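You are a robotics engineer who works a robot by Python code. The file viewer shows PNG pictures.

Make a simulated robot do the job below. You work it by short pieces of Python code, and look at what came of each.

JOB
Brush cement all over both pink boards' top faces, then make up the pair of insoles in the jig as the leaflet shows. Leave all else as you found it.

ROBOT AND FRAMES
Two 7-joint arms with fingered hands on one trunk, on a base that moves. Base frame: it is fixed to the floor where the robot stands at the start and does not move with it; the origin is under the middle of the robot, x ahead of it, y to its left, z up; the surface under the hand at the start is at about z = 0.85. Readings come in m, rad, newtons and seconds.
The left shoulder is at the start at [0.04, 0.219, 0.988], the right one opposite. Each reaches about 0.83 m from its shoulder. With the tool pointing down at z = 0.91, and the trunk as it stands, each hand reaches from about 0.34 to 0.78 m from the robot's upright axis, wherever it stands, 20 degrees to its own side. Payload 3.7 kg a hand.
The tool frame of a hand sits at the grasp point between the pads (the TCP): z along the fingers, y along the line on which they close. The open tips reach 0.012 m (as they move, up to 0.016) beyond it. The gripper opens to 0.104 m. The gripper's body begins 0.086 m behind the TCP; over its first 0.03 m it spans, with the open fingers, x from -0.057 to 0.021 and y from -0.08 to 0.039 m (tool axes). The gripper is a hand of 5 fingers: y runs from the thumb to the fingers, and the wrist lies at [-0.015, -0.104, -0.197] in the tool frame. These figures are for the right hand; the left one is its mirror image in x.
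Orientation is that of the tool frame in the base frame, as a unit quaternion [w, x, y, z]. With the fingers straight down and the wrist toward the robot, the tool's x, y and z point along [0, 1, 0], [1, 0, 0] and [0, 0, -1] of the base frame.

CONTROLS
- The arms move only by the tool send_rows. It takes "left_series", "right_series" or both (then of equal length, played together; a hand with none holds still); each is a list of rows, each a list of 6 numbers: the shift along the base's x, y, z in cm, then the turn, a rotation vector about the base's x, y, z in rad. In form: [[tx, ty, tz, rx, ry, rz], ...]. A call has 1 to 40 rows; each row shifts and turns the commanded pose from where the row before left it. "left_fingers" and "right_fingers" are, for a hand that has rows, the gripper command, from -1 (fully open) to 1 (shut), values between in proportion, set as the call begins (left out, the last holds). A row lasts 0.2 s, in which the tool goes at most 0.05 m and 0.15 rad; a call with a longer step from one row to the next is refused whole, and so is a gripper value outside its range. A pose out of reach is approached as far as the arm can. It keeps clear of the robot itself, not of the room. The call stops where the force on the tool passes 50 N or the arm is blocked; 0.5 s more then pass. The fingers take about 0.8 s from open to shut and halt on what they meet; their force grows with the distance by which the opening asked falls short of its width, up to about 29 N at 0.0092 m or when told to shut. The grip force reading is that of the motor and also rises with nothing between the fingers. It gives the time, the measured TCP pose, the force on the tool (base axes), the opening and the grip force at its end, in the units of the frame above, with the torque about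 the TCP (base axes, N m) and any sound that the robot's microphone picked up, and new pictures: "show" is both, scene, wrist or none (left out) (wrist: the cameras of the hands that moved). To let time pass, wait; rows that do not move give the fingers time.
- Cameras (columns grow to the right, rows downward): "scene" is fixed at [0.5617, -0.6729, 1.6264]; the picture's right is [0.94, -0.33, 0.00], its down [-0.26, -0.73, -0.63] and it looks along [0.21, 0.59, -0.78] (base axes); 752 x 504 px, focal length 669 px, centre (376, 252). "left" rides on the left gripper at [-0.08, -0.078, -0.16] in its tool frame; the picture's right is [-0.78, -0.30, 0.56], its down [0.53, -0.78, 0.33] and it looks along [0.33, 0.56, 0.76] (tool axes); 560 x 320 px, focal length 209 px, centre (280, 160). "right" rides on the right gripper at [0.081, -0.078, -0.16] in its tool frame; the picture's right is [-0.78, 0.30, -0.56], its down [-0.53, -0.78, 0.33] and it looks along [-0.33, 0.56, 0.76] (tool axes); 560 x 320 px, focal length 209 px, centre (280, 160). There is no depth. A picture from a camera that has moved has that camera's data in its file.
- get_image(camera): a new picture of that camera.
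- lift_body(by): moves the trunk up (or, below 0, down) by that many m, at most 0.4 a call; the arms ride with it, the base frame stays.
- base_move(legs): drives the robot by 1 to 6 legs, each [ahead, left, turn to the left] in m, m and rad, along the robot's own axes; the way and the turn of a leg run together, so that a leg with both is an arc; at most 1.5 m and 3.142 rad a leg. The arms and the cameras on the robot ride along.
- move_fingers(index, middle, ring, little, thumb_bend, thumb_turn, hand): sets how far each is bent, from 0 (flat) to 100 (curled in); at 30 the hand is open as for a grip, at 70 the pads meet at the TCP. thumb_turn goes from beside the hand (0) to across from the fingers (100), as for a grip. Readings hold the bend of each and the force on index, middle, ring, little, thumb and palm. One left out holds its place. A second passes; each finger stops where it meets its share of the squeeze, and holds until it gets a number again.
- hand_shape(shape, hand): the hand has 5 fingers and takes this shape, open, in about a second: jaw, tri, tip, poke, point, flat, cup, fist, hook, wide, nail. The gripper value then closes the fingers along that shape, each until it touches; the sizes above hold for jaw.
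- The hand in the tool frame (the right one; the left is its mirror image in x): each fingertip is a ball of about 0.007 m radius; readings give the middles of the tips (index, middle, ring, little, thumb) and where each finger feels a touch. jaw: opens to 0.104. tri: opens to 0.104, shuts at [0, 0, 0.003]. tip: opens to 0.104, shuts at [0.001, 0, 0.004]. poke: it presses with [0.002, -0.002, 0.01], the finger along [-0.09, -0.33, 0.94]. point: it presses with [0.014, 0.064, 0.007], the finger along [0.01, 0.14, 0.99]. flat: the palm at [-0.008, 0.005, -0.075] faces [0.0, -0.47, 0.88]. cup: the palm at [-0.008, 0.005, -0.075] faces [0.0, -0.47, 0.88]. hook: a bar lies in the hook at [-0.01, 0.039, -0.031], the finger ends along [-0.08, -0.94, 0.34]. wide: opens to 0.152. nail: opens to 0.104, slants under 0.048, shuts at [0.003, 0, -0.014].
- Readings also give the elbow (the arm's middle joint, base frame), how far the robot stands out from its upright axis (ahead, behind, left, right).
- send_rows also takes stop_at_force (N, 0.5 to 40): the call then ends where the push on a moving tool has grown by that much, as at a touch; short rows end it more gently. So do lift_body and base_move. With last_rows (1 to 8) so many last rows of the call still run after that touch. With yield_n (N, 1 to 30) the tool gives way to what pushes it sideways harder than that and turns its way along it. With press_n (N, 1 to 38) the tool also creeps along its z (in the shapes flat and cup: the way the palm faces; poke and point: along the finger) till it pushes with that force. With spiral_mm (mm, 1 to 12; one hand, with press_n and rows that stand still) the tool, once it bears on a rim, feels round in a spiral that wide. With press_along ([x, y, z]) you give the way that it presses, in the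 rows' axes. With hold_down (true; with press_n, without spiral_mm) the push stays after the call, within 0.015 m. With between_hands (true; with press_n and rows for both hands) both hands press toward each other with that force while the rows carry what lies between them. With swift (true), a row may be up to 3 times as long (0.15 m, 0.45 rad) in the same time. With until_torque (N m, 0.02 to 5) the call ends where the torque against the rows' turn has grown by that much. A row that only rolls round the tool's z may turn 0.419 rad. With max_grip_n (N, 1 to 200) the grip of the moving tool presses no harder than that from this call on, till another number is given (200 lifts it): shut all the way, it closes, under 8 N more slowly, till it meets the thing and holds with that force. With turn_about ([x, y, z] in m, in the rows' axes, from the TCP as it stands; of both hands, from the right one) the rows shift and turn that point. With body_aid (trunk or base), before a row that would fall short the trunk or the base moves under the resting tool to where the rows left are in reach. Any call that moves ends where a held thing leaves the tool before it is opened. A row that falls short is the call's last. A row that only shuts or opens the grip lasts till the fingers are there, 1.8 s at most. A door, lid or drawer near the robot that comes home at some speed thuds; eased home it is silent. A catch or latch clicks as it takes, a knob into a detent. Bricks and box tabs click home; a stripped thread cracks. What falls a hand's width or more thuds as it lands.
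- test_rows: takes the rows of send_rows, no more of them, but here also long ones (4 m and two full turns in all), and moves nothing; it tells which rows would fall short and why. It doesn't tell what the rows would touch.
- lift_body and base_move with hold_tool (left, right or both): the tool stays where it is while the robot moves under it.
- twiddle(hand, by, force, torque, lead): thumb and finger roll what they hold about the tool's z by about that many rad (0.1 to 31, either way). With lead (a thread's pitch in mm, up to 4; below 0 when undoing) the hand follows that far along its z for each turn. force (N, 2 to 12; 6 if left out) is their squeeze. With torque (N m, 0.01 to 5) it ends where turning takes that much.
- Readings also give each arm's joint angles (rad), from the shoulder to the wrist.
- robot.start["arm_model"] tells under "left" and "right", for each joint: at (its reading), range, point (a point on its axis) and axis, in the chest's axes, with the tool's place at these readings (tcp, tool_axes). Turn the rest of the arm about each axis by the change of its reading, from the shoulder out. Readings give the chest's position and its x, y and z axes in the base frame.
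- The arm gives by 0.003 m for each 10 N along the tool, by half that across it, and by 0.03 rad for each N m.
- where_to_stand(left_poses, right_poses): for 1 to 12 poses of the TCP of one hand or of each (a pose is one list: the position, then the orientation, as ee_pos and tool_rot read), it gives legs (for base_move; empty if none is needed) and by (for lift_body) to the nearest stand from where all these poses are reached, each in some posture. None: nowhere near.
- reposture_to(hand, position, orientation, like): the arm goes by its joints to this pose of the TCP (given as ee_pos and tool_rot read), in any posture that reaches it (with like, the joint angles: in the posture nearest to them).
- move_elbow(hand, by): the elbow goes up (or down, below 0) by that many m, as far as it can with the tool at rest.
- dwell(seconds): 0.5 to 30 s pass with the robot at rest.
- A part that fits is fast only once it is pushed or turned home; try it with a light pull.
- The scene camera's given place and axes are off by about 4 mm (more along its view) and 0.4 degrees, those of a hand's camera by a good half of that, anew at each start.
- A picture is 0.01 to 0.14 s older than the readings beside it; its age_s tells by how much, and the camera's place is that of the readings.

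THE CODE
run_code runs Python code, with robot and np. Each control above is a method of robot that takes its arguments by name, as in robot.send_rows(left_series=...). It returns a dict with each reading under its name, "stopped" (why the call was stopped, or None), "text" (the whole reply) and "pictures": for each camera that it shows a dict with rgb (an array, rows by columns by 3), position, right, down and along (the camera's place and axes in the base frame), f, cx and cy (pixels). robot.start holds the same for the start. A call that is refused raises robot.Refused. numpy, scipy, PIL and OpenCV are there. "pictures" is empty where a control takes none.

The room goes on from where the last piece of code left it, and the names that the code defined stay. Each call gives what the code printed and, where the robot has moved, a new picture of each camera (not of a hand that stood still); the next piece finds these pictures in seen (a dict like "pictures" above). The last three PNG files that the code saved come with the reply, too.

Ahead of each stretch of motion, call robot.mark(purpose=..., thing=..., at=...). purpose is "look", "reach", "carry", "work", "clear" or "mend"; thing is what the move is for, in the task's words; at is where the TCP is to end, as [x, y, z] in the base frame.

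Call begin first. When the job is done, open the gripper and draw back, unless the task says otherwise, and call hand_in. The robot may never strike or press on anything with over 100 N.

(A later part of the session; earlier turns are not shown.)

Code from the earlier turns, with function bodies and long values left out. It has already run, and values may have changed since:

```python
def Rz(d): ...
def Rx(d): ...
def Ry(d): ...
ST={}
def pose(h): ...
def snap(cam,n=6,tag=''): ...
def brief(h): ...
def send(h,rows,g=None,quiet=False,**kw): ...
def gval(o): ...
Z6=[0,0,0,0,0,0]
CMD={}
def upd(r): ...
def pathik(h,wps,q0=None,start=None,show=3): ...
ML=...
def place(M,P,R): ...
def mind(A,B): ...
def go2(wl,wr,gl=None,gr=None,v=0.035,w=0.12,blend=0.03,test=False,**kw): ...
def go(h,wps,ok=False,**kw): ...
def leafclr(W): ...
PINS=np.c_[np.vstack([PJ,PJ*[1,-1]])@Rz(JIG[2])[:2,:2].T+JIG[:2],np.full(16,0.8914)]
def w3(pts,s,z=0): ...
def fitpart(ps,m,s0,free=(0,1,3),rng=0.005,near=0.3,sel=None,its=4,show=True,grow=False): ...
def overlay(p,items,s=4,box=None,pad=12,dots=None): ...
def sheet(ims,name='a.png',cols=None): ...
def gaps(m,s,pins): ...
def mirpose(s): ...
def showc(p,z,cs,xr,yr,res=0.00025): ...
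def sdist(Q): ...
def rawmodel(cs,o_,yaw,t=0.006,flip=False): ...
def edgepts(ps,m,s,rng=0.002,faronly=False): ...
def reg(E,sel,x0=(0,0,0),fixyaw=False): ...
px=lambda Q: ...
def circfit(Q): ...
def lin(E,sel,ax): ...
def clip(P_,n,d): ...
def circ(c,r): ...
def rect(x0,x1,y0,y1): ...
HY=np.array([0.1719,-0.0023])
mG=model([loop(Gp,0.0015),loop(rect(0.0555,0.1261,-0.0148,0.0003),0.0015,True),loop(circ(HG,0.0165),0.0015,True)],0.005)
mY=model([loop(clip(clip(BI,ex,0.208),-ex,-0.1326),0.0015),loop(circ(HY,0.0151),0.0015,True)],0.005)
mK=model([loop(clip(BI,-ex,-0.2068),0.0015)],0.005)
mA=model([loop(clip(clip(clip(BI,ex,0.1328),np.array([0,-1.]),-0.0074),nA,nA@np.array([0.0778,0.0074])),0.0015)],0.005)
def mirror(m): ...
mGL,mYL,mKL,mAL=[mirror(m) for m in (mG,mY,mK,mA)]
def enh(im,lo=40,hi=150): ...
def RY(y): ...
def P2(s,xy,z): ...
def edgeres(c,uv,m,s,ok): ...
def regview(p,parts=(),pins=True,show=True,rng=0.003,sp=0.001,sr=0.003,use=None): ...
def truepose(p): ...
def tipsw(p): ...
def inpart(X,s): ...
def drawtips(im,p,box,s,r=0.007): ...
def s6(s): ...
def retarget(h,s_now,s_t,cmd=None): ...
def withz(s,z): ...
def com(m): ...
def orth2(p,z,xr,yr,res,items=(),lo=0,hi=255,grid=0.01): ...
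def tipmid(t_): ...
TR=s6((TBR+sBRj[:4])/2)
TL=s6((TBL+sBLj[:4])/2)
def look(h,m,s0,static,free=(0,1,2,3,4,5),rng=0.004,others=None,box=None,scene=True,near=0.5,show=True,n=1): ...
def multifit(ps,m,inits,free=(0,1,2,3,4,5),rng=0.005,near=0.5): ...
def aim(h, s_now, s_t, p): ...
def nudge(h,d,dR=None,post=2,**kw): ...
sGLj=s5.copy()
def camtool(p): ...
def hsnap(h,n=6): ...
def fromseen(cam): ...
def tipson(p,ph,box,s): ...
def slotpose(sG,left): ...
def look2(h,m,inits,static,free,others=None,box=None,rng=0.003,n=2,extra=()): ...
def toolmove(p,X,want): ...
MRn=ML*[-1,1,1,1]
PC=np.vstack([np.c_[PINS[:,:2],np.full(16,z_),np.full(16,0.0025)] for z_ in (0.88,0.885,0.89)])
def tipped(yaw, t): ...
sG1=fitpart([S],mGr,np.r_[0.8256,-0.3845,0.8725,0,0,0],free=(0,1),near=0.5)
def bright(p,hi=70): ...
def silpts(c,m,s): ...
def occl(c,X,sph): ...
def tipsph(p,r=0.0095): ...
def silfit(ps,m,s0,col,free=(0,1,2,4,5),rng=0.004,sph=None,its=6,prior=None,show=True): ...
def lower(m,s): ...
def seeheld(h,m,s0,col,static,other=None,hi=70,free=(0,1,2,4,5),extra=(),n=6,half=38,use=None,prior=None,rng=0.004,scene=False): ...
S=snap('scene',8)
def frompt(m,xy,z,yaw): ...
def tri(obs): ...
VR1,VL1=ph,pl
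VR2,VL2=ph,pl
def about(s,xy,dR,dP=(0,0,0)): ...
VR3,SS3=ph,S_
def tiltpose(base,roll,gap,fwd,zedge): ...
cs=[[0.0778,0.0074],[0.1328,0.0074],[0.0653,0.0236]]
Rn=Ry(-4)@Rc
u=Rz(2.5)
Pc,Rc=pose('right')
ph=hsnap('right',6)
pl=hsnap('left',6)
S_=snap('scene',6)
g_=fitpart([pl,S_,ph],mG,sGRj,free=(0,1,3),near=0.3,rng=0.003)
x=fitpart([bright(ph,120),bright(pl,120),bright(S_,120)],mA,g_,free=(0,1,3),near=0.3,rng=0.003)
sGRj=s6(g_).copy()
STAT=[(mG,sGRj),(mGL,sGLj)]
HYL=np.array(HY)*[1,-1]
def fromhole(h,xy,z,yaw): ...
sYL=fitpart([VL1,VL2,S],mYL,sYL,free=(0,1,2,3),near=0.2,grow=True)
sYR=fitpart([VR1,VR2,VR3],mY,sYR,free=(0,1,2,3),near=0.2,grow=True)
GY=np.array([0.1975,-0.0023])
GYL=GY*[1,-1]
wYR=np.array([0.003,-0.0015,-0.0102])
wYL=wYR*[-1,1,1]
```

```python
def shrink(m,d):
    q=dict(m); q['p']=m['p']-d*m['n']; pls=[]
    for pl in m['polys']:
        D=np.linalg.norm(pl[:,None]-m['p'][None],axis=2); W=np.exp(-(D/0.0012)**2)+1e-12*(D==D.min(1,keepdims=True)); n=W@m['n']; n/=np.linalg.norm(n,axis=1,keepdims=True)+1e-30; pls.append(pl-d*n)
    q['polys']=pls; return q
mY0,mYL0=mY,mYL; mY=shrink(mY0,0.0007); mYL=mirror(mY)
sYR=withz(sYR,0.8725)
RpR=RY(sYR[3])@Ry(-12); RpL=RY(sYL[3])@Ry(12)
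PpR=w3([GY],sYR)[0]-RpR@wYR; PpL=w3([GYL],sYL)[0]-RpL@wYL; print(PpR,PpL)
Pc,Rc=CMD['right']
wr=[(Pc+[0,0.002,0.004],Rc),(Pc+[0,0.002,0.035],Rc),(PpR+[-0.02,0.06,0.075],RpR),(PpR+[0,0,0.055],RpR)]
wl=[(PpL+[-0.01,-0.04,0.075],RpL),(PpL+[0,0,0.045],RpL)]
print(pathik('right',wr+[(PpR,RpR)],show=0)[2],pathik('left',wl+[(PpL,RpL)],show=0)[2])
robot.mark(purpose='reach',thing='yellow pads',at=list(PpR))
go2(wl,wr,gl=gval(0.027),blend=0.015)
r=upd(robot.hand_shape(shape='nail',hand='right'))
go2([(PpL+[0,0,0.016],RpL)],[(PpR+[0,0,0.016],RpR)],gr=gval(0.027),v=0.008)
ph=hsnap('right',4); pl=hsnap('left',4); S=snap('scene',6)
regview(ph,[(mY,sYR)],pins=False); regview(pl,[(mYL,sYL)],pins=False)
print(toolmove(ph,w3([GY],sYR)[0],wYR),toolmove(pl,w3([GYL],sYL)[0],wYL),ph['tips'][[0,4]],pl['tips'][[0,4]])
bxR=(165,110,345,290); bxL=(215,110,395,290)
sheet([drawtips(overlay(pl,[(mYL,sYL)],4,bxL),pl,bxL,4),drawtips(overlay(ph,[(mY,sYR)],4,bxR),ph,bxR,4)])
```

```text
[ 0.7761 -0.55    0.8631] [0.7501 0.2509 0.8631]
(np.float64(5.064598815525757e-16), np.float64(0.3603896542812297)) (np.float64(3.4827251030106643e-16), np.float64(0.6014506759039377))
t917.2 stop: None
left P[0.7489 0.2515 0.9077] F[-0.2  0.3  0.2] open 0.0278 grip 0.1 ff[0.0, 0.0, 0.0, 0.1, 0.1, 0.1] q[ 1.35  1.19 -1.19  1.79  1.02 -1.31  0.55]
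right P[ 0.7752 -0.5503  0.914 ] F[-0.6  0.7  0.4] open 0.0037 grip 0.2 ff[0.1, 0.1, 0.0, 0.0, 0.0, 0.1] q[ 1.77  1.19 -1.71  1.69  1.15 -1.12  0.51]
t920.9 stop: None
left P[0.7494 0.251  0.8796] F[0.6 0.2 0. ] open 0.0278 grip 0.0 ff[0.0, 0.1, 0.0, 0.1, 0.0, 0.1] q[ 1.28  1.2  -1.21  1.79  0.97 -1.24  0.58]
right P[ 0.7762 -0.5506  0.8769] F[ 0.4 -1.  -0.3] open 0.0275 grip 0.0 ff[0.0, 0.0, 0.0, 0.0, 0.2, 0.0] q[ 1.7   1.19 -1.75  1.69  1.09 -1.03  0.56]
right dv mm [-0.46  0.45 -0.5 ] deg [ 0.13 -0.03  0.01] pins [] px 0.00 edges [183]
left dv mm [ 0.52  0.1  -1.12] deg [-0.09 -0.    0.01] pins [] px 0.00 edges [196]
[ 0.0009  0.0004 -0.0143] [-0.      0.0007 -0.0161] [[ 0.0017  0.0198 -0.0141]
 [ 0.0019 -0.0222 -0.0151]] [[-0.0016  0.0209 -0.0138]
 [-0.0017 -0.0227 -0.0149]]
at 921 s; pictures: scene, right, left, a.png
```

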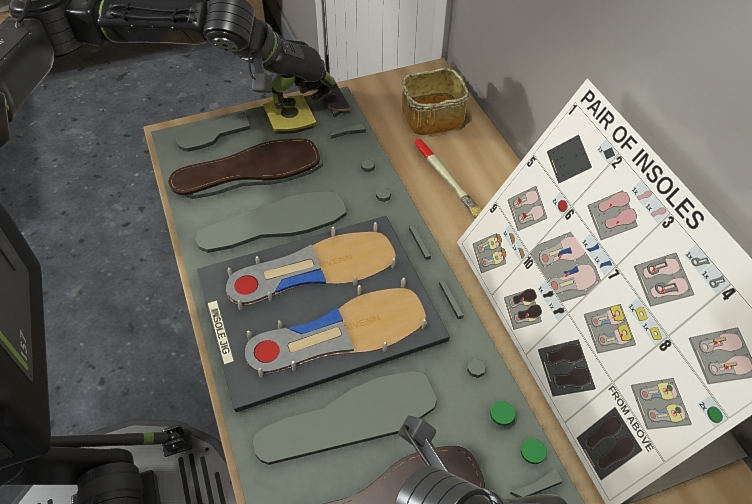

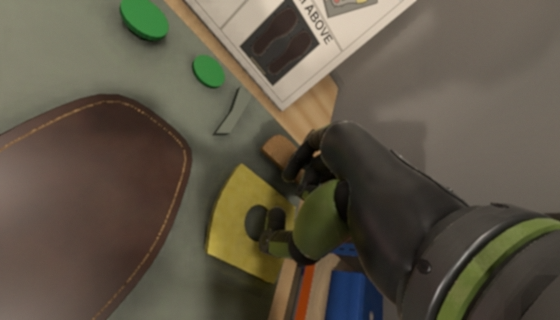

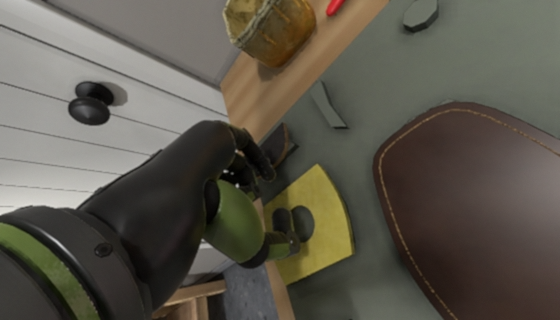

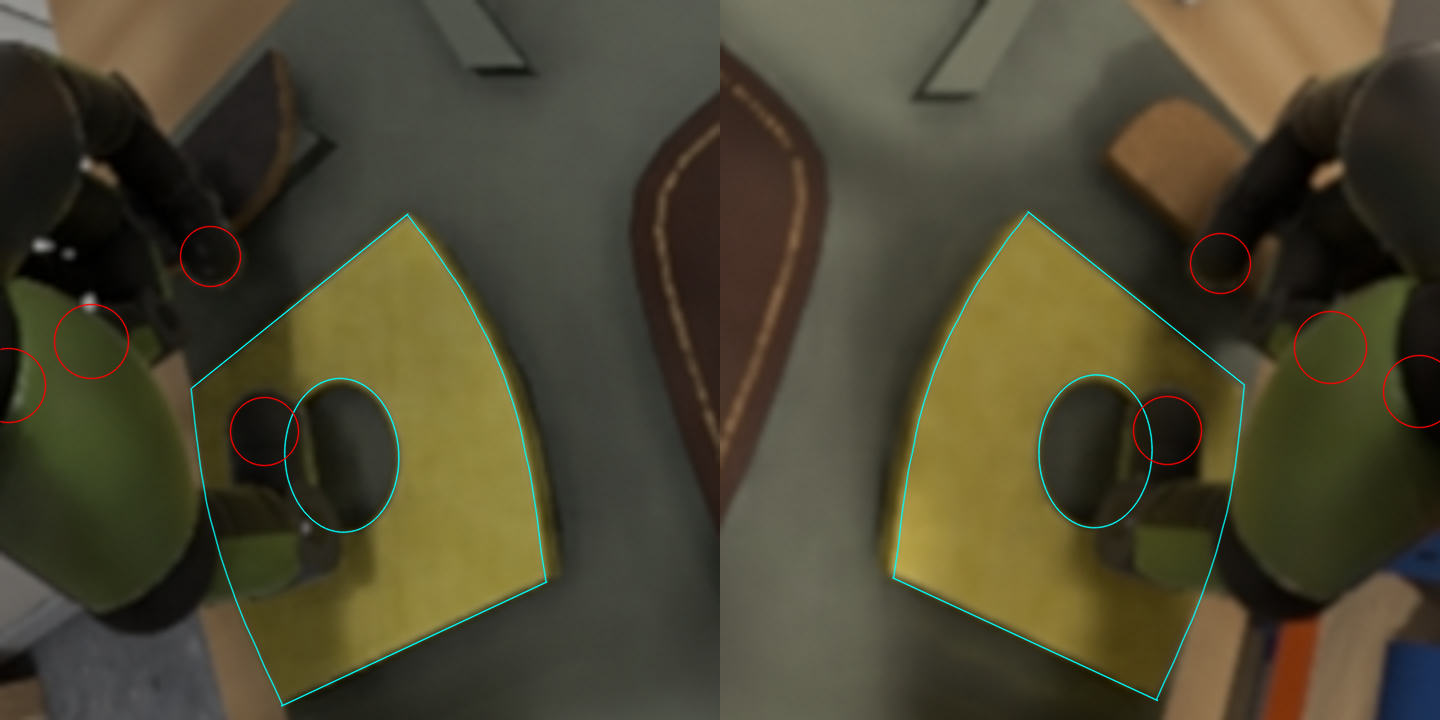

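```python
VR4,VL4,SS4=ph,pl,S
dR_=toolmove(ph,w3([GY],sYR)[0],wYR); dL_=toolmove(pl,w3([GYL],sYL)[0],wYL)
(Pl,Rl),(Pr,Rr)=CMD['left'],CMD['right']
r=go2([(Pl+dL_*[1,1,0.5],Rl),(Pl+dL_,Rl)],[(Pr+dR_*[1,1,0.5],Rr),(Pr+dR_,Rr)],v=0.003,blend=0.004,stop_at_force=2.5)
ph=hsnap('right',4); pl=hsnap('left',4)
regview(ph,[(mY,sYR)],pins=False); regview(pl,[(mYL,sYL)],pins=False)
print(toolmove(ph,w3([GY],sYR)[0],wYR),toolmove(pl,w3([GYL],sYL)[0],wYL)); print(inpart(tipsw(ph)[[0,4]],sYR),inpart(tipsw(pl)[[0,4]],sYL))
sheet([drawtips(overlay(pl,[(mYL,sYL)],4,bxL),pl,bxL,4),drawtips(overlay(ph,[(mY,sYR)],4,bxR),ph,bxR,4)])
```

```text
t922.7 stop: None
left P[0.7495 0.2514 0.8633] F[-0.4  0.  -0.4] open 0.0278 grip 0.1 ff[0.1, 0.0, 0.0, 0.0, 0.0, 0.0] q[ 1.25  1.2  -1.22  1.79  0.94 -1.21  0.6 ]
right P[ 0.7773 -0.5487  0.8637] F[ 0.4 -0.7  0.6] open 0.0275 grip 0.1 ff[0.1, 0.0, 0.0, 0.0, 0.0, 0.0] q[ 1.67  1.18 -1.76  1.69  1.06 -1.    0.59]
right dv mm [-1.94 -0.84 -0.01] deg [ 0.05 -0.02  0.06] pins [] px 0.00 edges [166]
left dv mm [ 1.88 -0.15  0.2 ] deg [-0.1  -0.02  0.02] pins [] px 0.00 edges [183]
[-0.0007 -0.0015 -0.0005] [-0.0002  0.0005  0.0008]
[[ 0.2195 -0.0012  0.0048]
 [ 0.1775 -0.001   0.0053]] [[0.2201 0.0023 0.003 ]
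 [0.1765 0.0022 0.0042]]
at 923 s; pictures: scene, right, left, a.png
```

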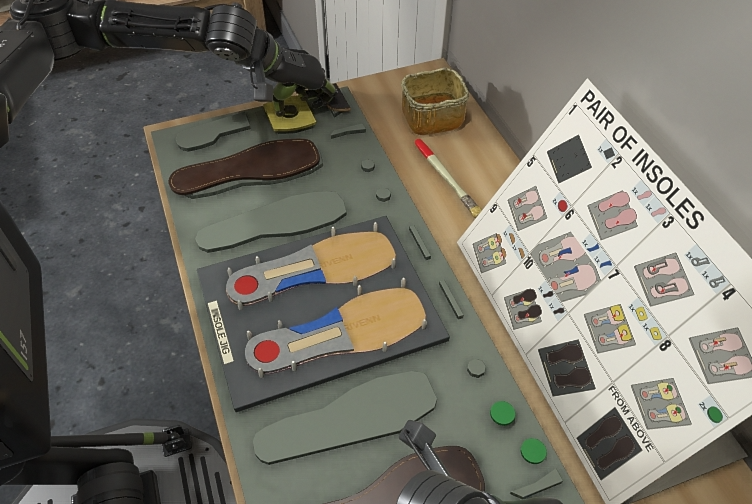

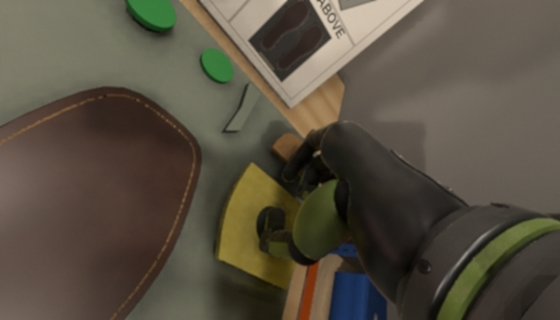

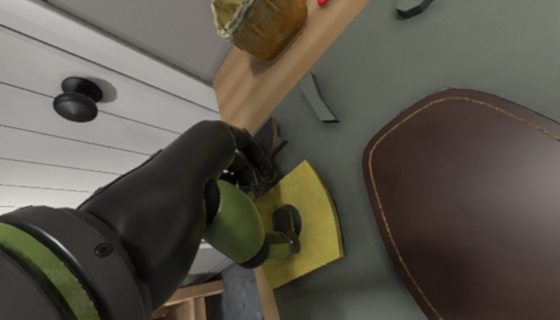

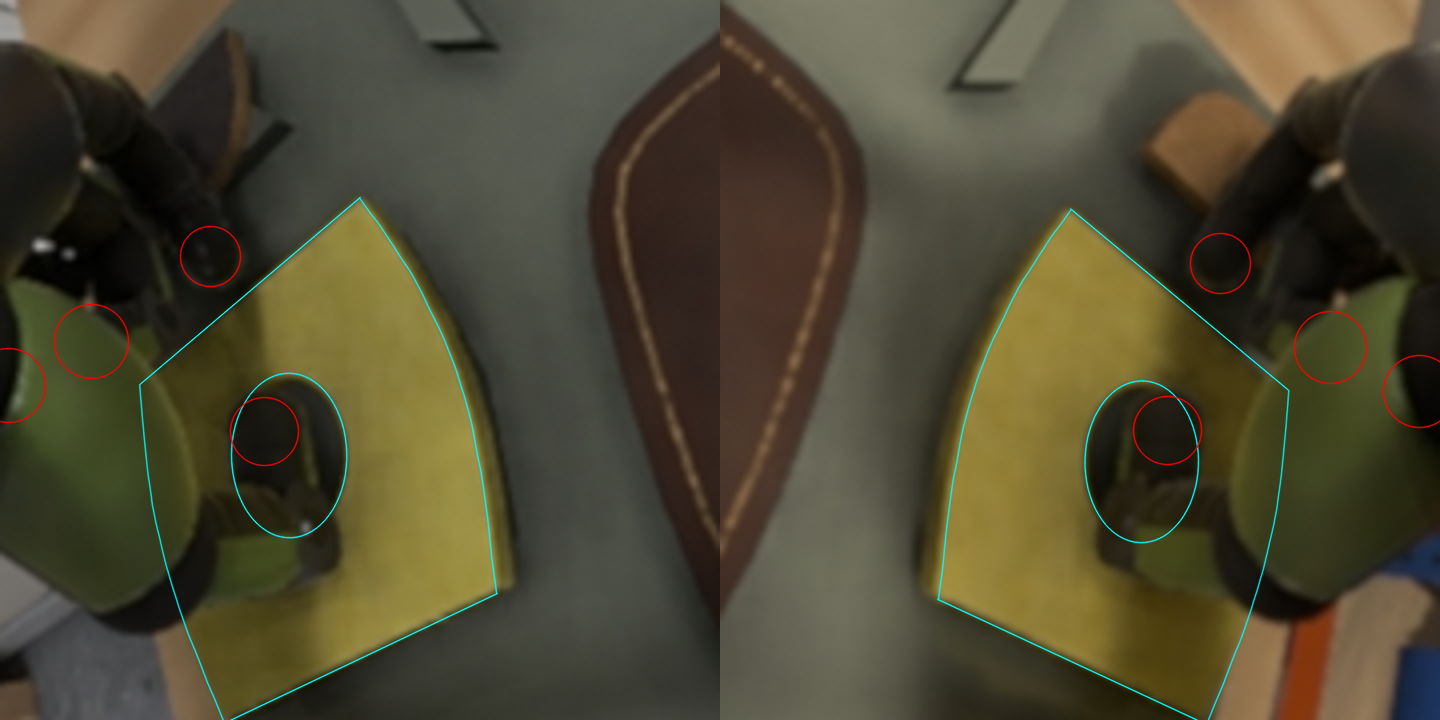

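```python
(Pl,Rl),(Pr,Rr)=CMD['left'],CMD['right']
r=upd(robot.send_rows(left_series=[Z6]*3,right_series=[[0,0,-0.1,0,0,0],Z6,Z6],left_fingers=1.0,right_fingers=1.0,max_grip_n=5)); CMD['right']=(Pr+[0,0,-0.001],Rr)
print(brief('left'));print(brief('right'))
okk=min(ST['left_opening'],ST['right_opening'])>0.008
if okk:
    robot.mark(purpose='carry',thing='yellow pads',at=[0.745,-0.208,0.872])
    (Pl,Rl),(Pr,Rr)=CMD['left'],CMD['right']
    r=go2([(Pl+[0,0,0.025],Rl)],[(Pr+[0,0,0.025],Rr)],v=0.006)
ph=hsnap('right',4); pl=hsnap('left',4); S_=snap('scene',4)
up=np.r_[0,0,0.025*okk,0,0,0]
a=multifit([ph],mY,[sYR+up,about(sYR,GY,Ry(-5))+up],rng=0.004,near=0.2); b=multifit([pl,S_],mYL,[sYL+up,about(sYL,GYL,Ry(-5))+up],rng=0.004,near=0.2)
sheet([drawtips(overlay(pl,[(mYL,b)],4,bxL),pl,bxL,4),drawtips(overlay(ph,[(mY,a)],4,bxR),ph,bxR,4)])
print(inpart(tipsw(ph)[[0,4]],a),inpart(tipsw(pl)[[0,4]],b))
```

```text
left P[0.7495 0.2514 0.8637] F[ 0.9  0.  -0.3] open 0.0155 grip 4.8 ff[2.6, 0.1, 0.0, 0.0, 2.9, 0.1] q[ 1.25  1.19 -1.22  1.79  0.94 -1.21  0.6 ]
right P[ 0.777  -0.5492  0.8635] F[-0.8 -0.3  1.5] open 0.0157 grip 5.2 ff[3.8, 0.1, 0.0, 0.0, 4.6, 0.0] q[ 1.67  1.18 -1.76  1.69  1.06 -1.    0.59]
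t925.3 stop: None
left P[0.7509 0.2507 0.8871] F[ 0.7 -0.2 -1.1] open 0.0143 grip 4.8 ff[4.7, 0.0, 0.1, 0.0, 4.9, 0.1] q[ 1.29  1.19 -1.19  1.79  0.98 -1.27  0.57]
right P[ 0.7778 -0.5489  0.8866] F[-0.1  0.5  0.1] open 0.0143 grip 5.5 ff[5.6, 0.1, 0.0, 0.0, 5.6, 0.0] q[ 1.71  1.19 -1.73  1.69  1.1  -1.05  0.55]
score 101 [ 0.5793 -0.5406  0.8937 -0.927  -0.579  -1.9086]
score 230 [ 0.552   0.2381  0.8891  1.3613 -1.987  -0.3817]
[[ 0.2116  0.0007  0.004 ]
 [ 0.1815 -0.0006  0.0063]] [[0.2135 0.0007 0.0035]
 [0.1836 0.0013 0.0055]]
at 925 s; pictures: scene, right, left, a.png
```

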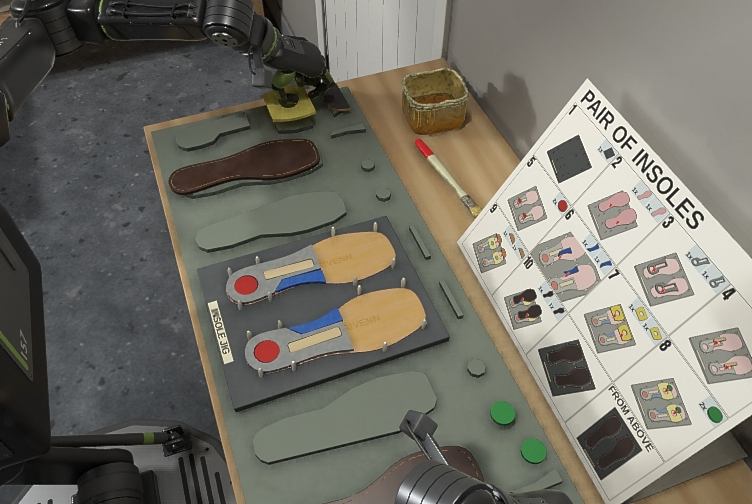

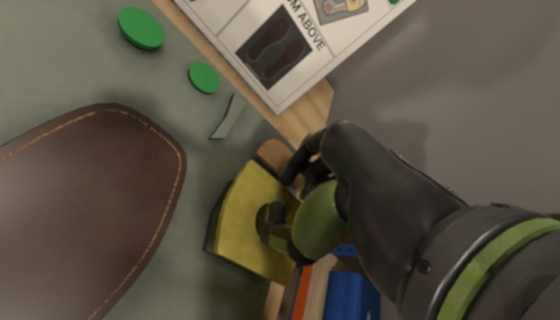

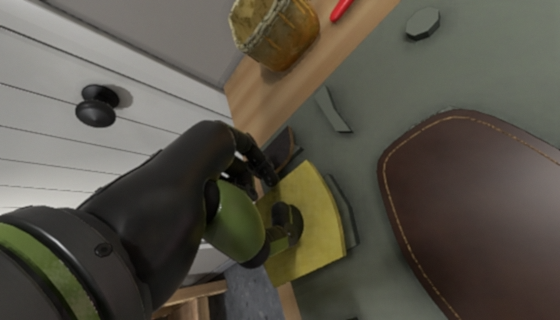

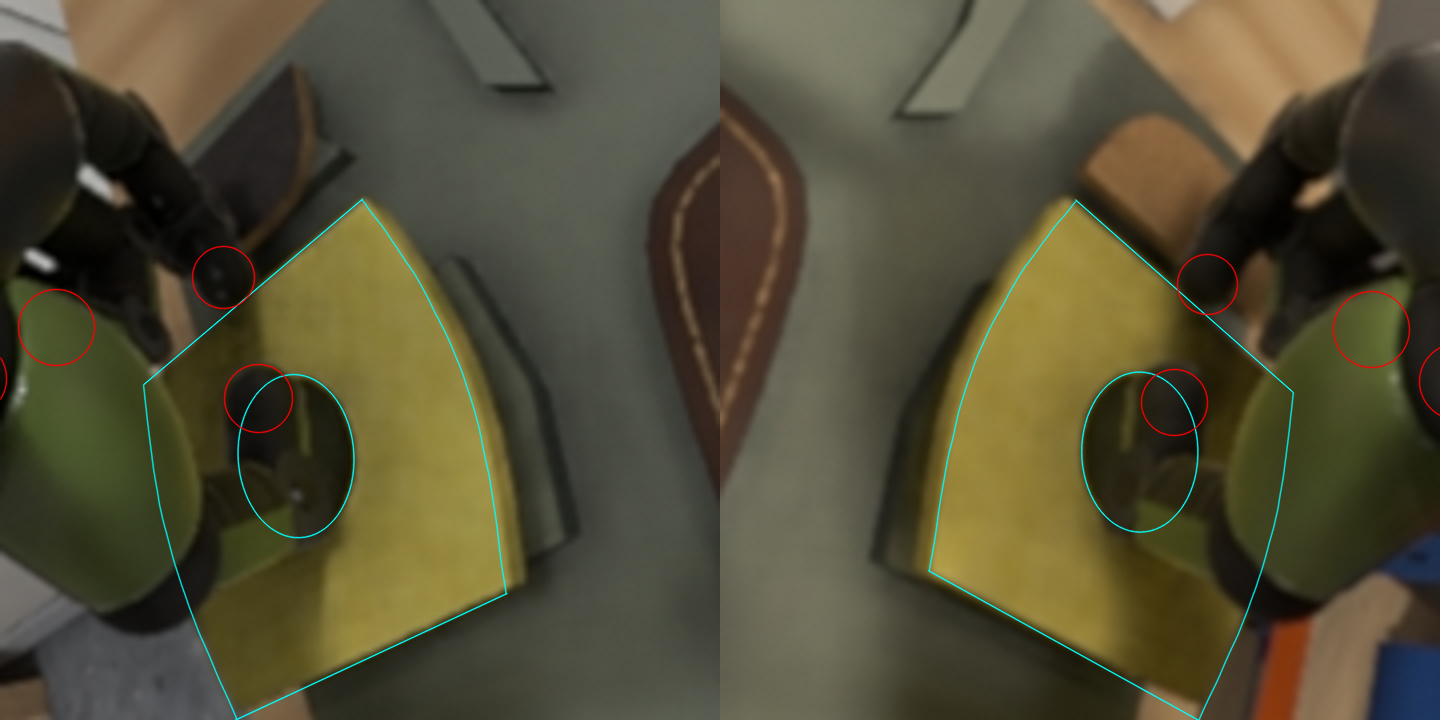

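```python
YLh=(b.copy(),CMD['left']); 
tY=withz(TR,0.8808); tY[:2]+=Rz(tY[3])[:2,:2]@[0.0012,0]
Pq,Rq=retarget('right',about(sYR,GY,Ry(-1.5))+up,withz(tY,0.8808+0.02))
(Pl,Rl),(Pr,Rr)=CMD['left'],CMD['right']
robot.mark(purpose='carry',thing='yellow pad',at=list(Pq-[0,0,0.02]))
go2([(Pl+[0,-0.02,0.03],Rl),(np.array([0.745,0.13,0.93]),Rl)],[(Pr+[0,0.03,0.03],Rr),(Pq+[0,-0.03,0.03],Rq),(Pq+[0,0,0.012],Rq)],v=0.03)
r=go('right',[(Pq,Rq)],v=0.005,post=1)
def seepad(h,m,s0,static,rng=0.004,free=(0,1,2,3,4,5),n=5,scene=True,near=0.3,other=None,hi=255):
    a=hsnap(h,n); regview(a,static); ps=[a]
    if scene: ps.append(snap('scene',n))
    if other: b=hsnap(other,n); regview(b,static); ps.append(b)
    if hi<255: ps=[bright(p_,hi) for p_ in ps]
    s=fitpart(ps,m,s0,free=free,near=near,its=8,rng=rng)
    sheet([overlay(p_,[(m,s)],660,pad=16,dots=e[1]) for p_,e in zip(ps,fitpart.E)],cols=2); seepad.ps=ps
    print('tips',np.round(inpart(tipsw(a)[[0,4]],s),4).tolist()); return s
y1=seepad('right',mY,withz(tY,0.9008),STAT+[(mAL,withz(sGLj,0.8808))][:0])
print(w3([HY],y1),w3([HY],tY),gaps(mY,y1,PINS[[9,13]]))
```

```text
t929.0 stop: None
left P[0.7452 0.13   0.9292] F[-1.3 -0.1 -0.7] open 0.0137 grip 4.9 ff[4.8, 0.0, 0.1, 0.0, 5.1, 0.0] q[ 1.43  0.95 -1.22  1.92  0.94 -1.57  0.82]
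right P[ 0.7496 -0.2131  0.9015] F[-0.1  0.1  0.3] open 0.0137 grip 5.6 ff[4.8, 0.1, 0.0, 0.0, 4.8, 0.0] q[ 1.75  0.41 -1.71  1.77  1.06 -1.5   1.3 ]
t930.1 stop: None right P[ 0.748  -0.2134  0.8916] F[ 0.3 -0.3 -0.4] open 0.0137 grip 4.9 ff[4.9, 0.0, 0.1, 0.0, 4.9, 0.0] q[ 1.73  0.41 -1.72  1.77  1.03 -1.49  1.31]
right dv mm [-0.54 -1.33  0.13] deg [0.04 0.17 0.07] pins [0, 1, 4, 5, 12, 13] px 0.32 edges [93, 75]
pose [ 0.5498 -0.2168  0.896   2.9734 -0.8374 -2.9335] res 0.22 mm n [152, 129] 
tips [[0.2119, -0.002, 0.0045], [0.1818, -0.0014, 0.0052]]
[[ 0.7216 -0.2101  0.8987]] [[ 0.7194 -0.2092  0.8808]] [0.0032 0.006 ]
at 930 s; pictures: scene, right, left, a.png
```

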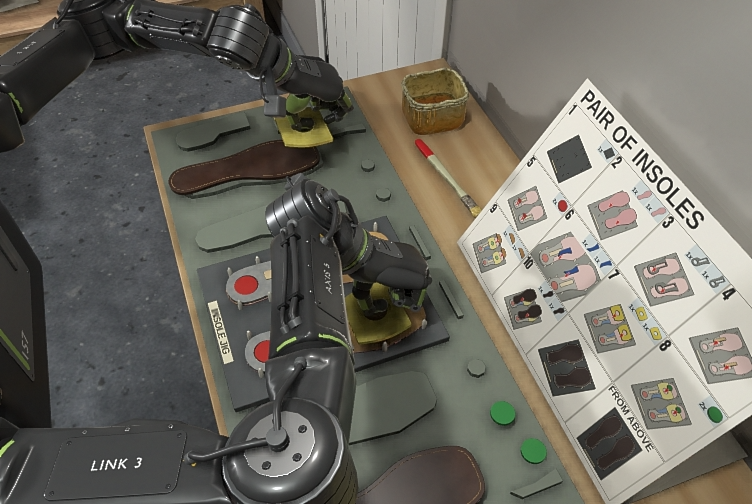

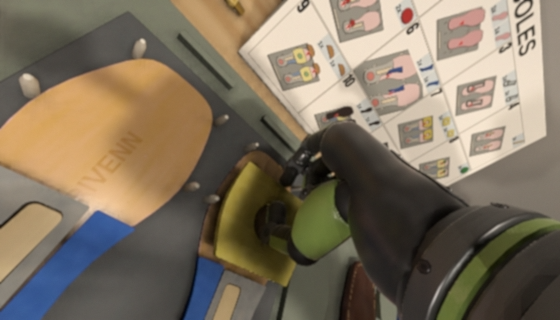

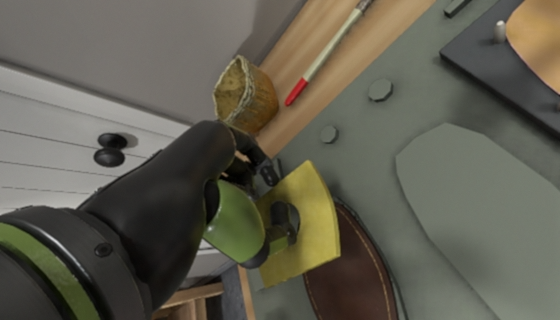

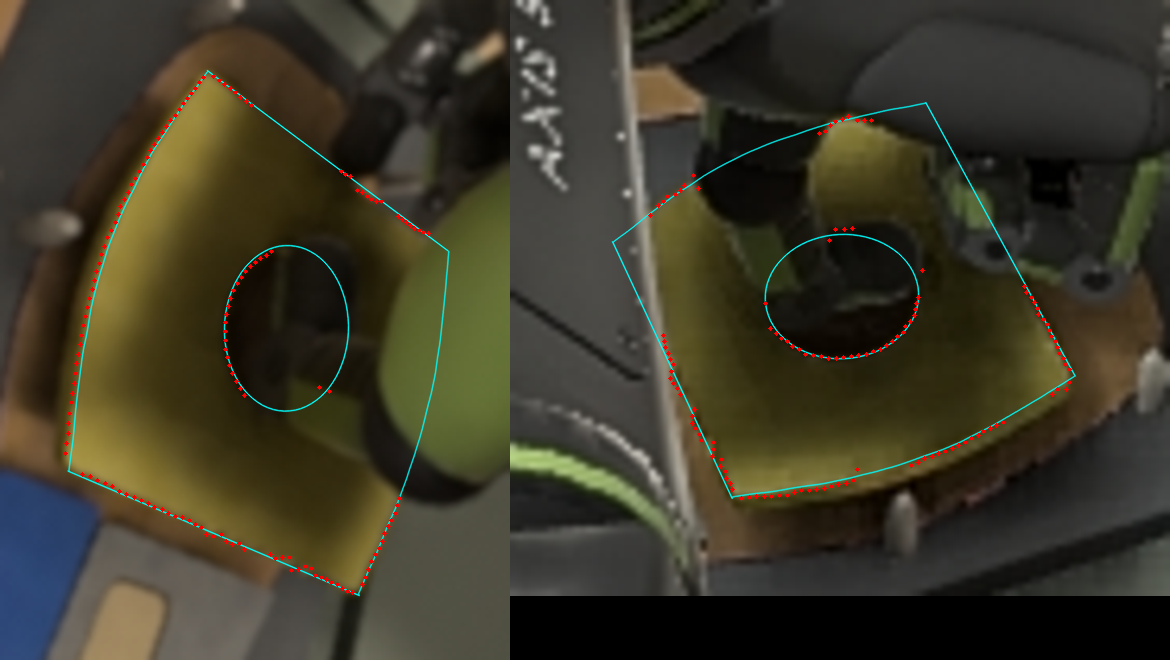

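```python
def soften(s,xy,k=0.7):
    return about(s,xy,Ry(-s[4]*(1-k))@Rx(-s[5]*(1-k)))
Pq,Rq=retarget('right',soften(y1,HY),withz(tY,0.8808+0.0055)); Pc,Rc=CMD['right']; print(Pq-Pc)
r=go('right',[(np.r_[Pq[:2],Pc[2]-0.001],Rq),(Pq,Rq)],v=0.003,w=0.03,post=1,stop_at_force=2,blend=0.002)
y2=seepad('right',mY,withz(tY,0.8863),STAT,rng=0.003)
print(w3([HY],y2),w3([HY],tY),gaps(mY,y2,PINS[[9,13]]),np.round(inpart(w3([[0.1333,0.03],[0.1333,-0.035]],y2),sGRj),4))
```

```text
[-0.0023  0.0006 -0.0128]
t931.9 stop: None right P[ 0.7457 -0.2114  0.8784] F[-0.2 -0.2  0.2] open 0.0137 grip 5.1 ff[4.8, 0.0, 0.0, 0.0, 4.8, 0.0] q[ 1.7   0.42 -1.72  1.78  1.02 -1.48  1.35]
right dv mm [-0.63 -0.24 -0.69] deg [-0.02  0.14  0.14] pins [0, 1, 4, 5, 12, 13] px 0.28 edges [93, 81]
pose [ 0.5467 -0.2114  0.8873  1.5195  0.3781 -0.9743] res 0.23 mm n [145, 116] 
tips [[0.2118, -0.0016, 0.0052], [0.1817, -0.0011, 0.0055]]
[[ 0.7186 -0.2091  0.8862]] [[ 0.7194 -0.2092  0.8808]] [0.0043 0.0047] [[ 0.1345  0.0294  0.0051]
 [ 0.134  -0.0356  0.0062]]
at 932 s; pictures: scene, right, a.png
```

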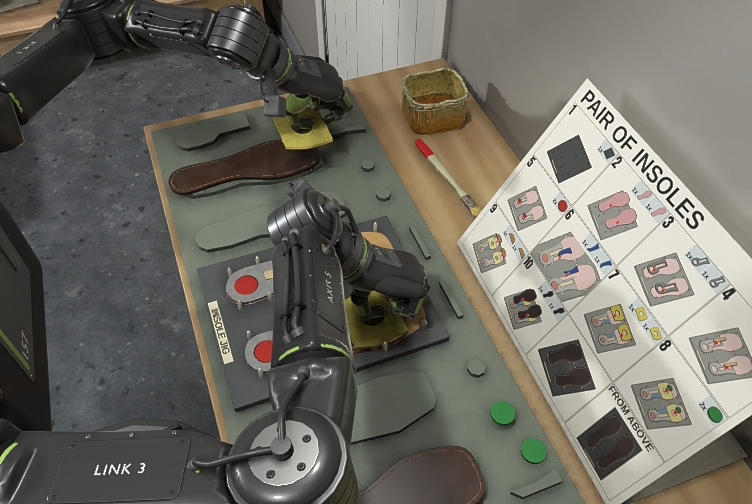

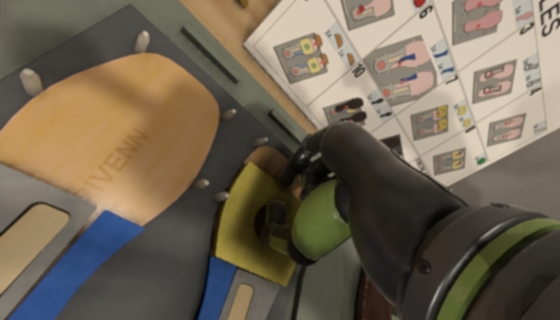

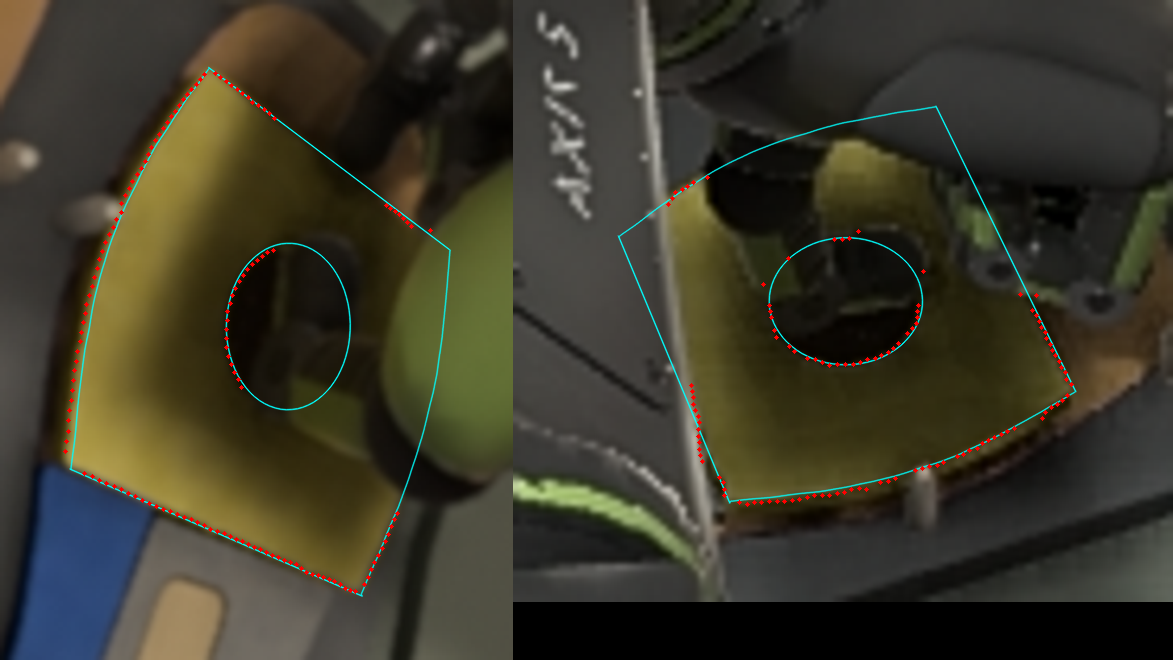

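```python
Pc,Rc=CMD['right']; Rn=Rz(0.3)@Rc
r=go('right',[(Pc+[0.0006,0,-0.001],Rn),(Pc+[0.0006,0,-0.0046],Rn),(Pc+[-0.0006,0,-0.0052],Rn)],v=0.002,post=2,stop_at_force=2,blend=0.0005)
y3=seepad('right',mY,withz(tY,0.881),STAT,rng=0.003)
print(w3([HY],y3),w3([HY],tY),gaps(mY,y3,PINS[[9,13]]),np.round(inpart(w3([[0.1333,0.03],[0.1333,-0.035]],y3),sGRj),4))
```

```text
t933.6 stop: None right P[ 0.746  -0.2132  0.8729] F[-0.5 -0.9  0.3] open 0.0136 grip 4.7 ff[6.3, 0.0, 0.0, 0.0, 6.1, 0.0] q[ 1.69  0.42 -1.72  1.78  1.01 -1.47  1.35]
right dv mm [ 0.09 -0.36 -1.36] deg [-0.05  0.09  0.1 ] pins [0, 1, 4, 5, 12, 13] px 0.23 edges [90, 77]
pose [ 0.5473 -0.2115  0.8861  1.3586  1.3712 -0.7177] res 0.22 mm n [143, 94] 
tips [[0.2121, -0.0016, 0.0044], [0.181, -0.0008, 0.0053]]
[[ 0.7192 -0.2097  0.882 ]] [[ 0.7194 -0.2092  0.8808]] [0.0038 0.0053] [[ 0.1351  0.0289  0.0017]
 [ 0.1345 -0.0361  0.0025]]
at 934 s; pictures: scene, right, a.png
```

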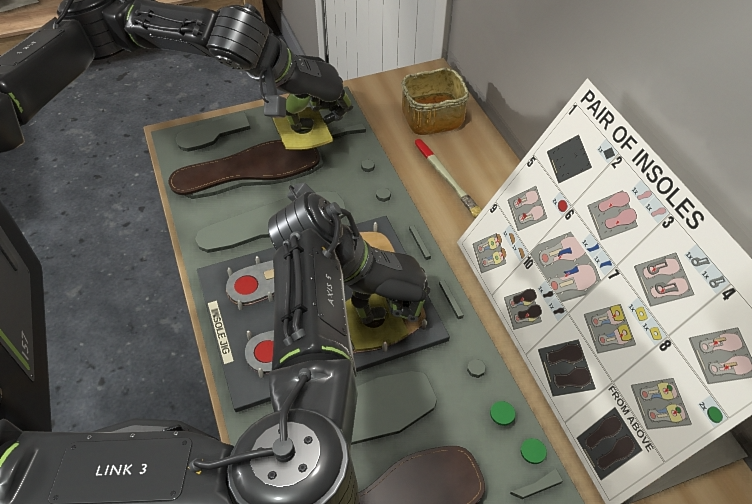

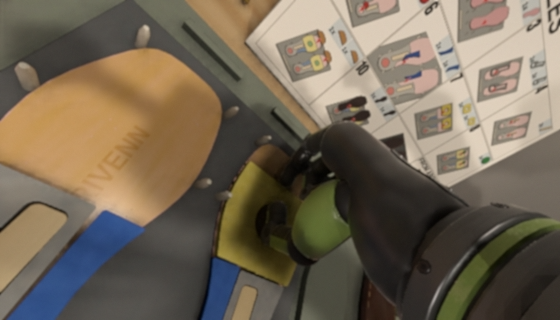

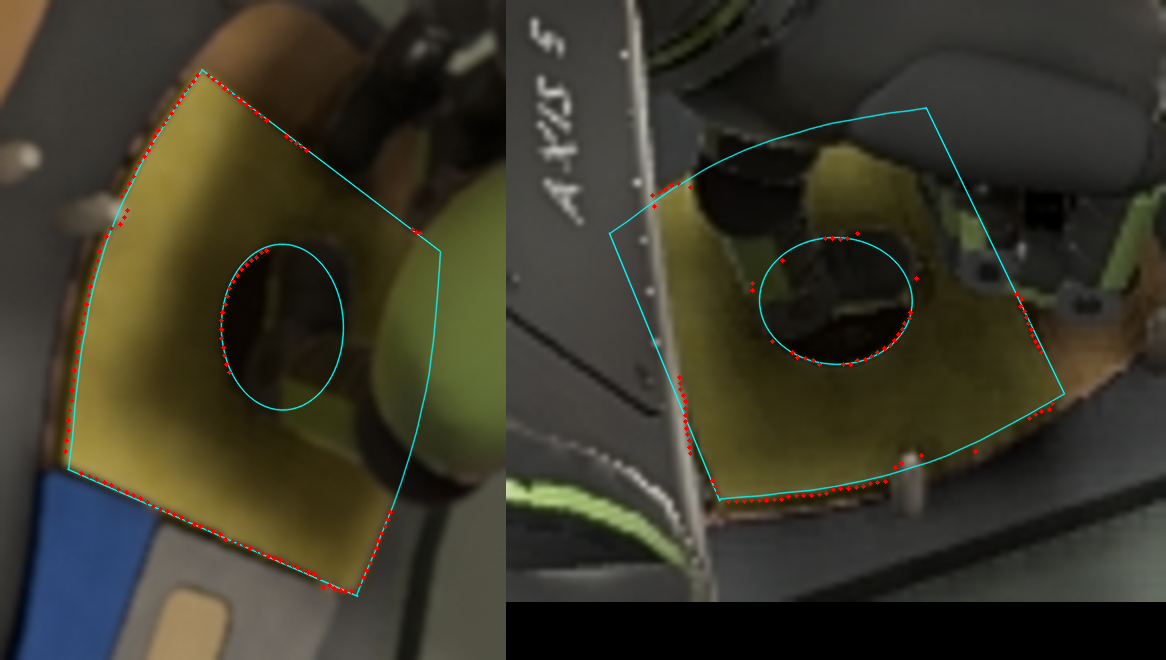

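```python
r=nudge('right',(-0.001,0.0005,0.0002),dR=Rz(0.4),post=1)
Pc,Rc=CMD['right']
robot.mark(purpose='clear',thing='yellow pad',at=list(Pc+[0,0,0.03]))
rows=[[0,0,0.02,0,0,0],Z6,[0,0,0.1,0,0,0],[0,0,0.4,0,0,0],[0,0,0.8,0,0,0],[0,0,1.0,0,0,0],[0,0,0.7,0,0,0]]
r=send('right',rows,gval(0.023),max_grip_n=200); CMD['right']=(Pc+[0,0,0.0302],Rc)
y4=seepad('right',mY,withz(tY,0.881),STAT,rng=0.003)
print(w3([HY],y4),w3([HY],tY),gaps(mY,y4,PINS[[9,13]]),np.round(inpart(w3([[0.1333,0.03],[0.1333,-0.035]],y4),sGRj),4))
```

```text
asked [-1.   0.5  0.2] got [-2.3  0.5 -0.5] F [0.1, -0.1, 0.6] ff [6.4, 0.0, 0.0, 0.1, 6.1, 0.1] None
t937.3 stop: None right P[ 0.7436 -0.2123  0.9018] F[-0.7  0.5  0.3] open 0.0221 grip 0.0 ff[0.0, 0.0, 0.0, 0.0, 0.0, 0.0] q[ 1.76  0.43 -1.7   1.78  1.08 -1.49  1.32]
right dv mm [-0.31  0.63 -0.95] deg [ 0.02  0.12 -0.07] pins [0, 1, 4, 5, 8, 12, 13] px 0.12 edges [116, 102]
pose [ 0.5455 -0.2148  0.8846  2.3407  1.076   0.35  ] res 0.24 mm n [178, 185] 
tips [[0.2161, -0.0006, 0.0342], [0.1781, -0.0, 0.0363]]
[[ 0.7173 -0.2101  0.8814]] [[ 0.7194 -0.2092  0.8808]] [0.0034 0.0054] [[ 0.1327  0.0279  0.0015]
 [ 0.1332 -0.0371  0.0011]]
at 937 s; pictures: scene, right, a.png
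```

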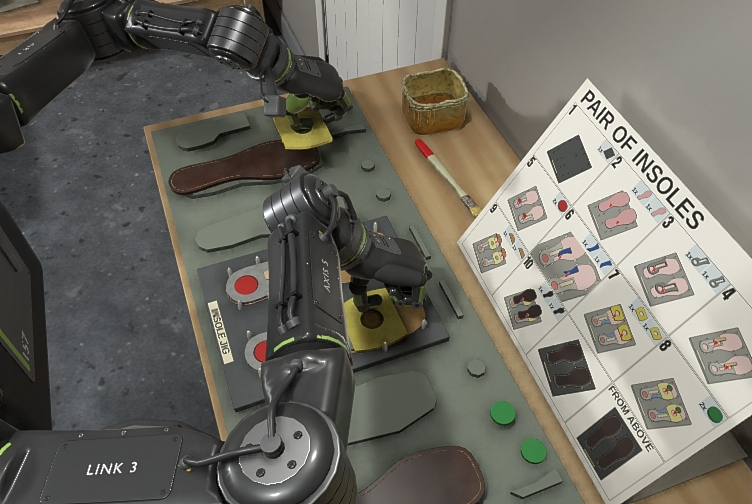

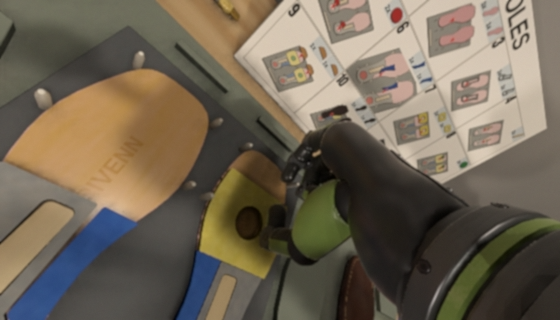

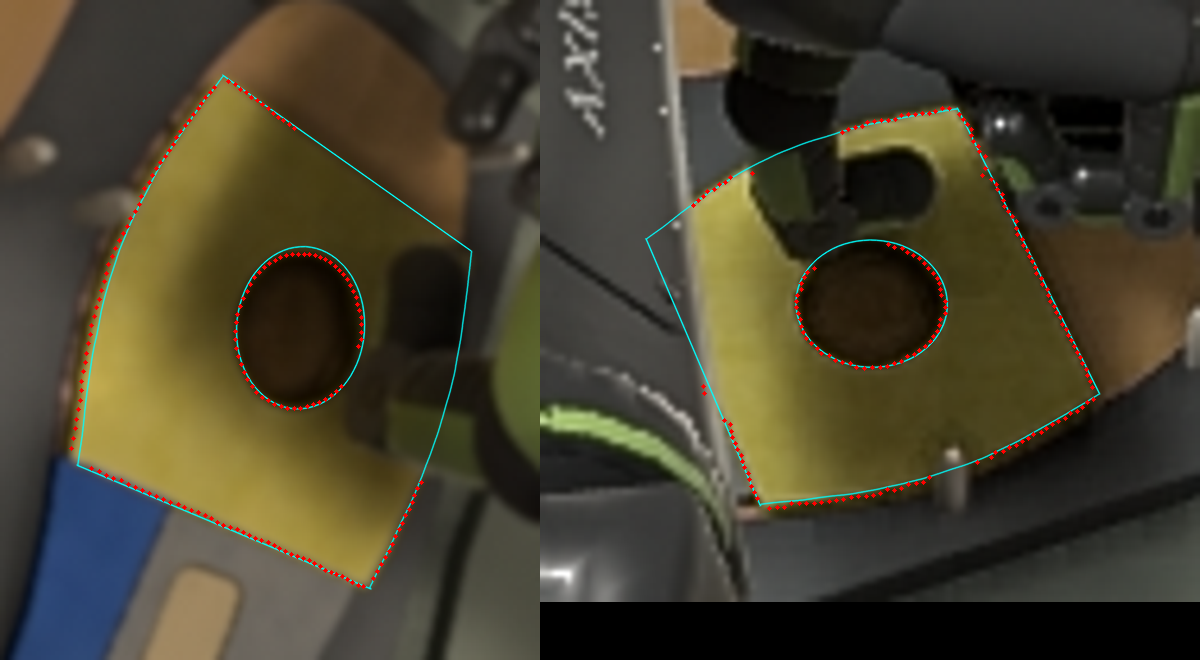

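```python
sYRj=y4.copy()
tYL=withz(TL,0.8808); tYL[:2]+=Rz(tYL[3])[:2,:2]@[0.0015,0]
bL,cmdL=YLh
Pq,Rq=retarget('left',soften(bL,HYL),withz(tYL,0.8808+0.02),cmd=cmdL)
wG=np.array([0.0022,-0.001,-0.0098]); RpR=RY(2); PpR=sG1[:3]-RpR@wG
print(leafclr(place(MRn,PpR,RpR)))
(Pl,Rl),(Pr,Rr)=CMD['left'],CMD['right']
robot.mark(purpose='carry',thing='yellow pad',at=list(Pq-[0,0,0.02]))
go2([(Pq+[0,0.03,0.03],Rq),(Pq+[0,0,0.012],Rq)],[(Pr+[0.01,-0.04,0.02],Rr),(PpR+[0,0,0.04],RpR)],gr=gval(0.036),v=0.03)
r=go('left',[(Pq,Rq)],v=0.005,post=1)
y1=seepad('left',mYL,withz(tYL,0.9008),STAT+[(mY,withz(sYRj*[1,1,1,1,0,0],0.8808))])
print(w3([HYL],y1),w3([HYL],tYL),gaps(mYL,y1,PINS[[1,5]]))
```

```text
0.03835198161534911
t940.2 stop: None
left P[ 0.7428 -0.0903  0.9055] F[ 0.2  0.7 -0.5] open 0.0142 grip 4.6 ff[5.8, 0.0, 0.0, 0.0, 5.8, 0.0] q[ 1.47  0.32 -1.35  1.72  0.84 -1.8   1.18]
right P[ 0.8257 -0.389   0.901 ] F[ 0.9 -0.6 -0.2] open 0.0371 grip 0.1 ff[0.0, 0.0, 0.0, 0.0, 0.0, 0.0] q[ 1.68  0.86 -1.66  1.59  1.18 -1.09  0.82]
t941.5 stop: None left P[ 0.7425 -0.0912  0.8928] F[ 0.  -0.2 -1.2] open 0.0142 grip 5.3 ff[5.8, 0.0, 0.0, 0.0, 5.9, 0.0] q[ 1.45  0.33 -1.36  1.73  0.82 -1.78  1.18]
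left dv mm [0.25 1.03 0.12] deg [0.08 0.05 0.11] pins [4, 5, 8, 9, 12, 13] px 0.26 edges [80, 103, 222]
pose [ 0.5443 -0.0986  0.8995  0.9455 -0.5142  5.7037] res 0.19 mm n [141, 111] 
tips [[0.2125, 0.0001, 0.0026], [0.1823, 0.0002, 0.0061]]
[[ 0.7161 -0.0935  0.9013]] [[ 0.7164 -0.0969  0.8808]] [0.0011 0.0083]
at 941 s; pictures: scene, right, left, a.png
```

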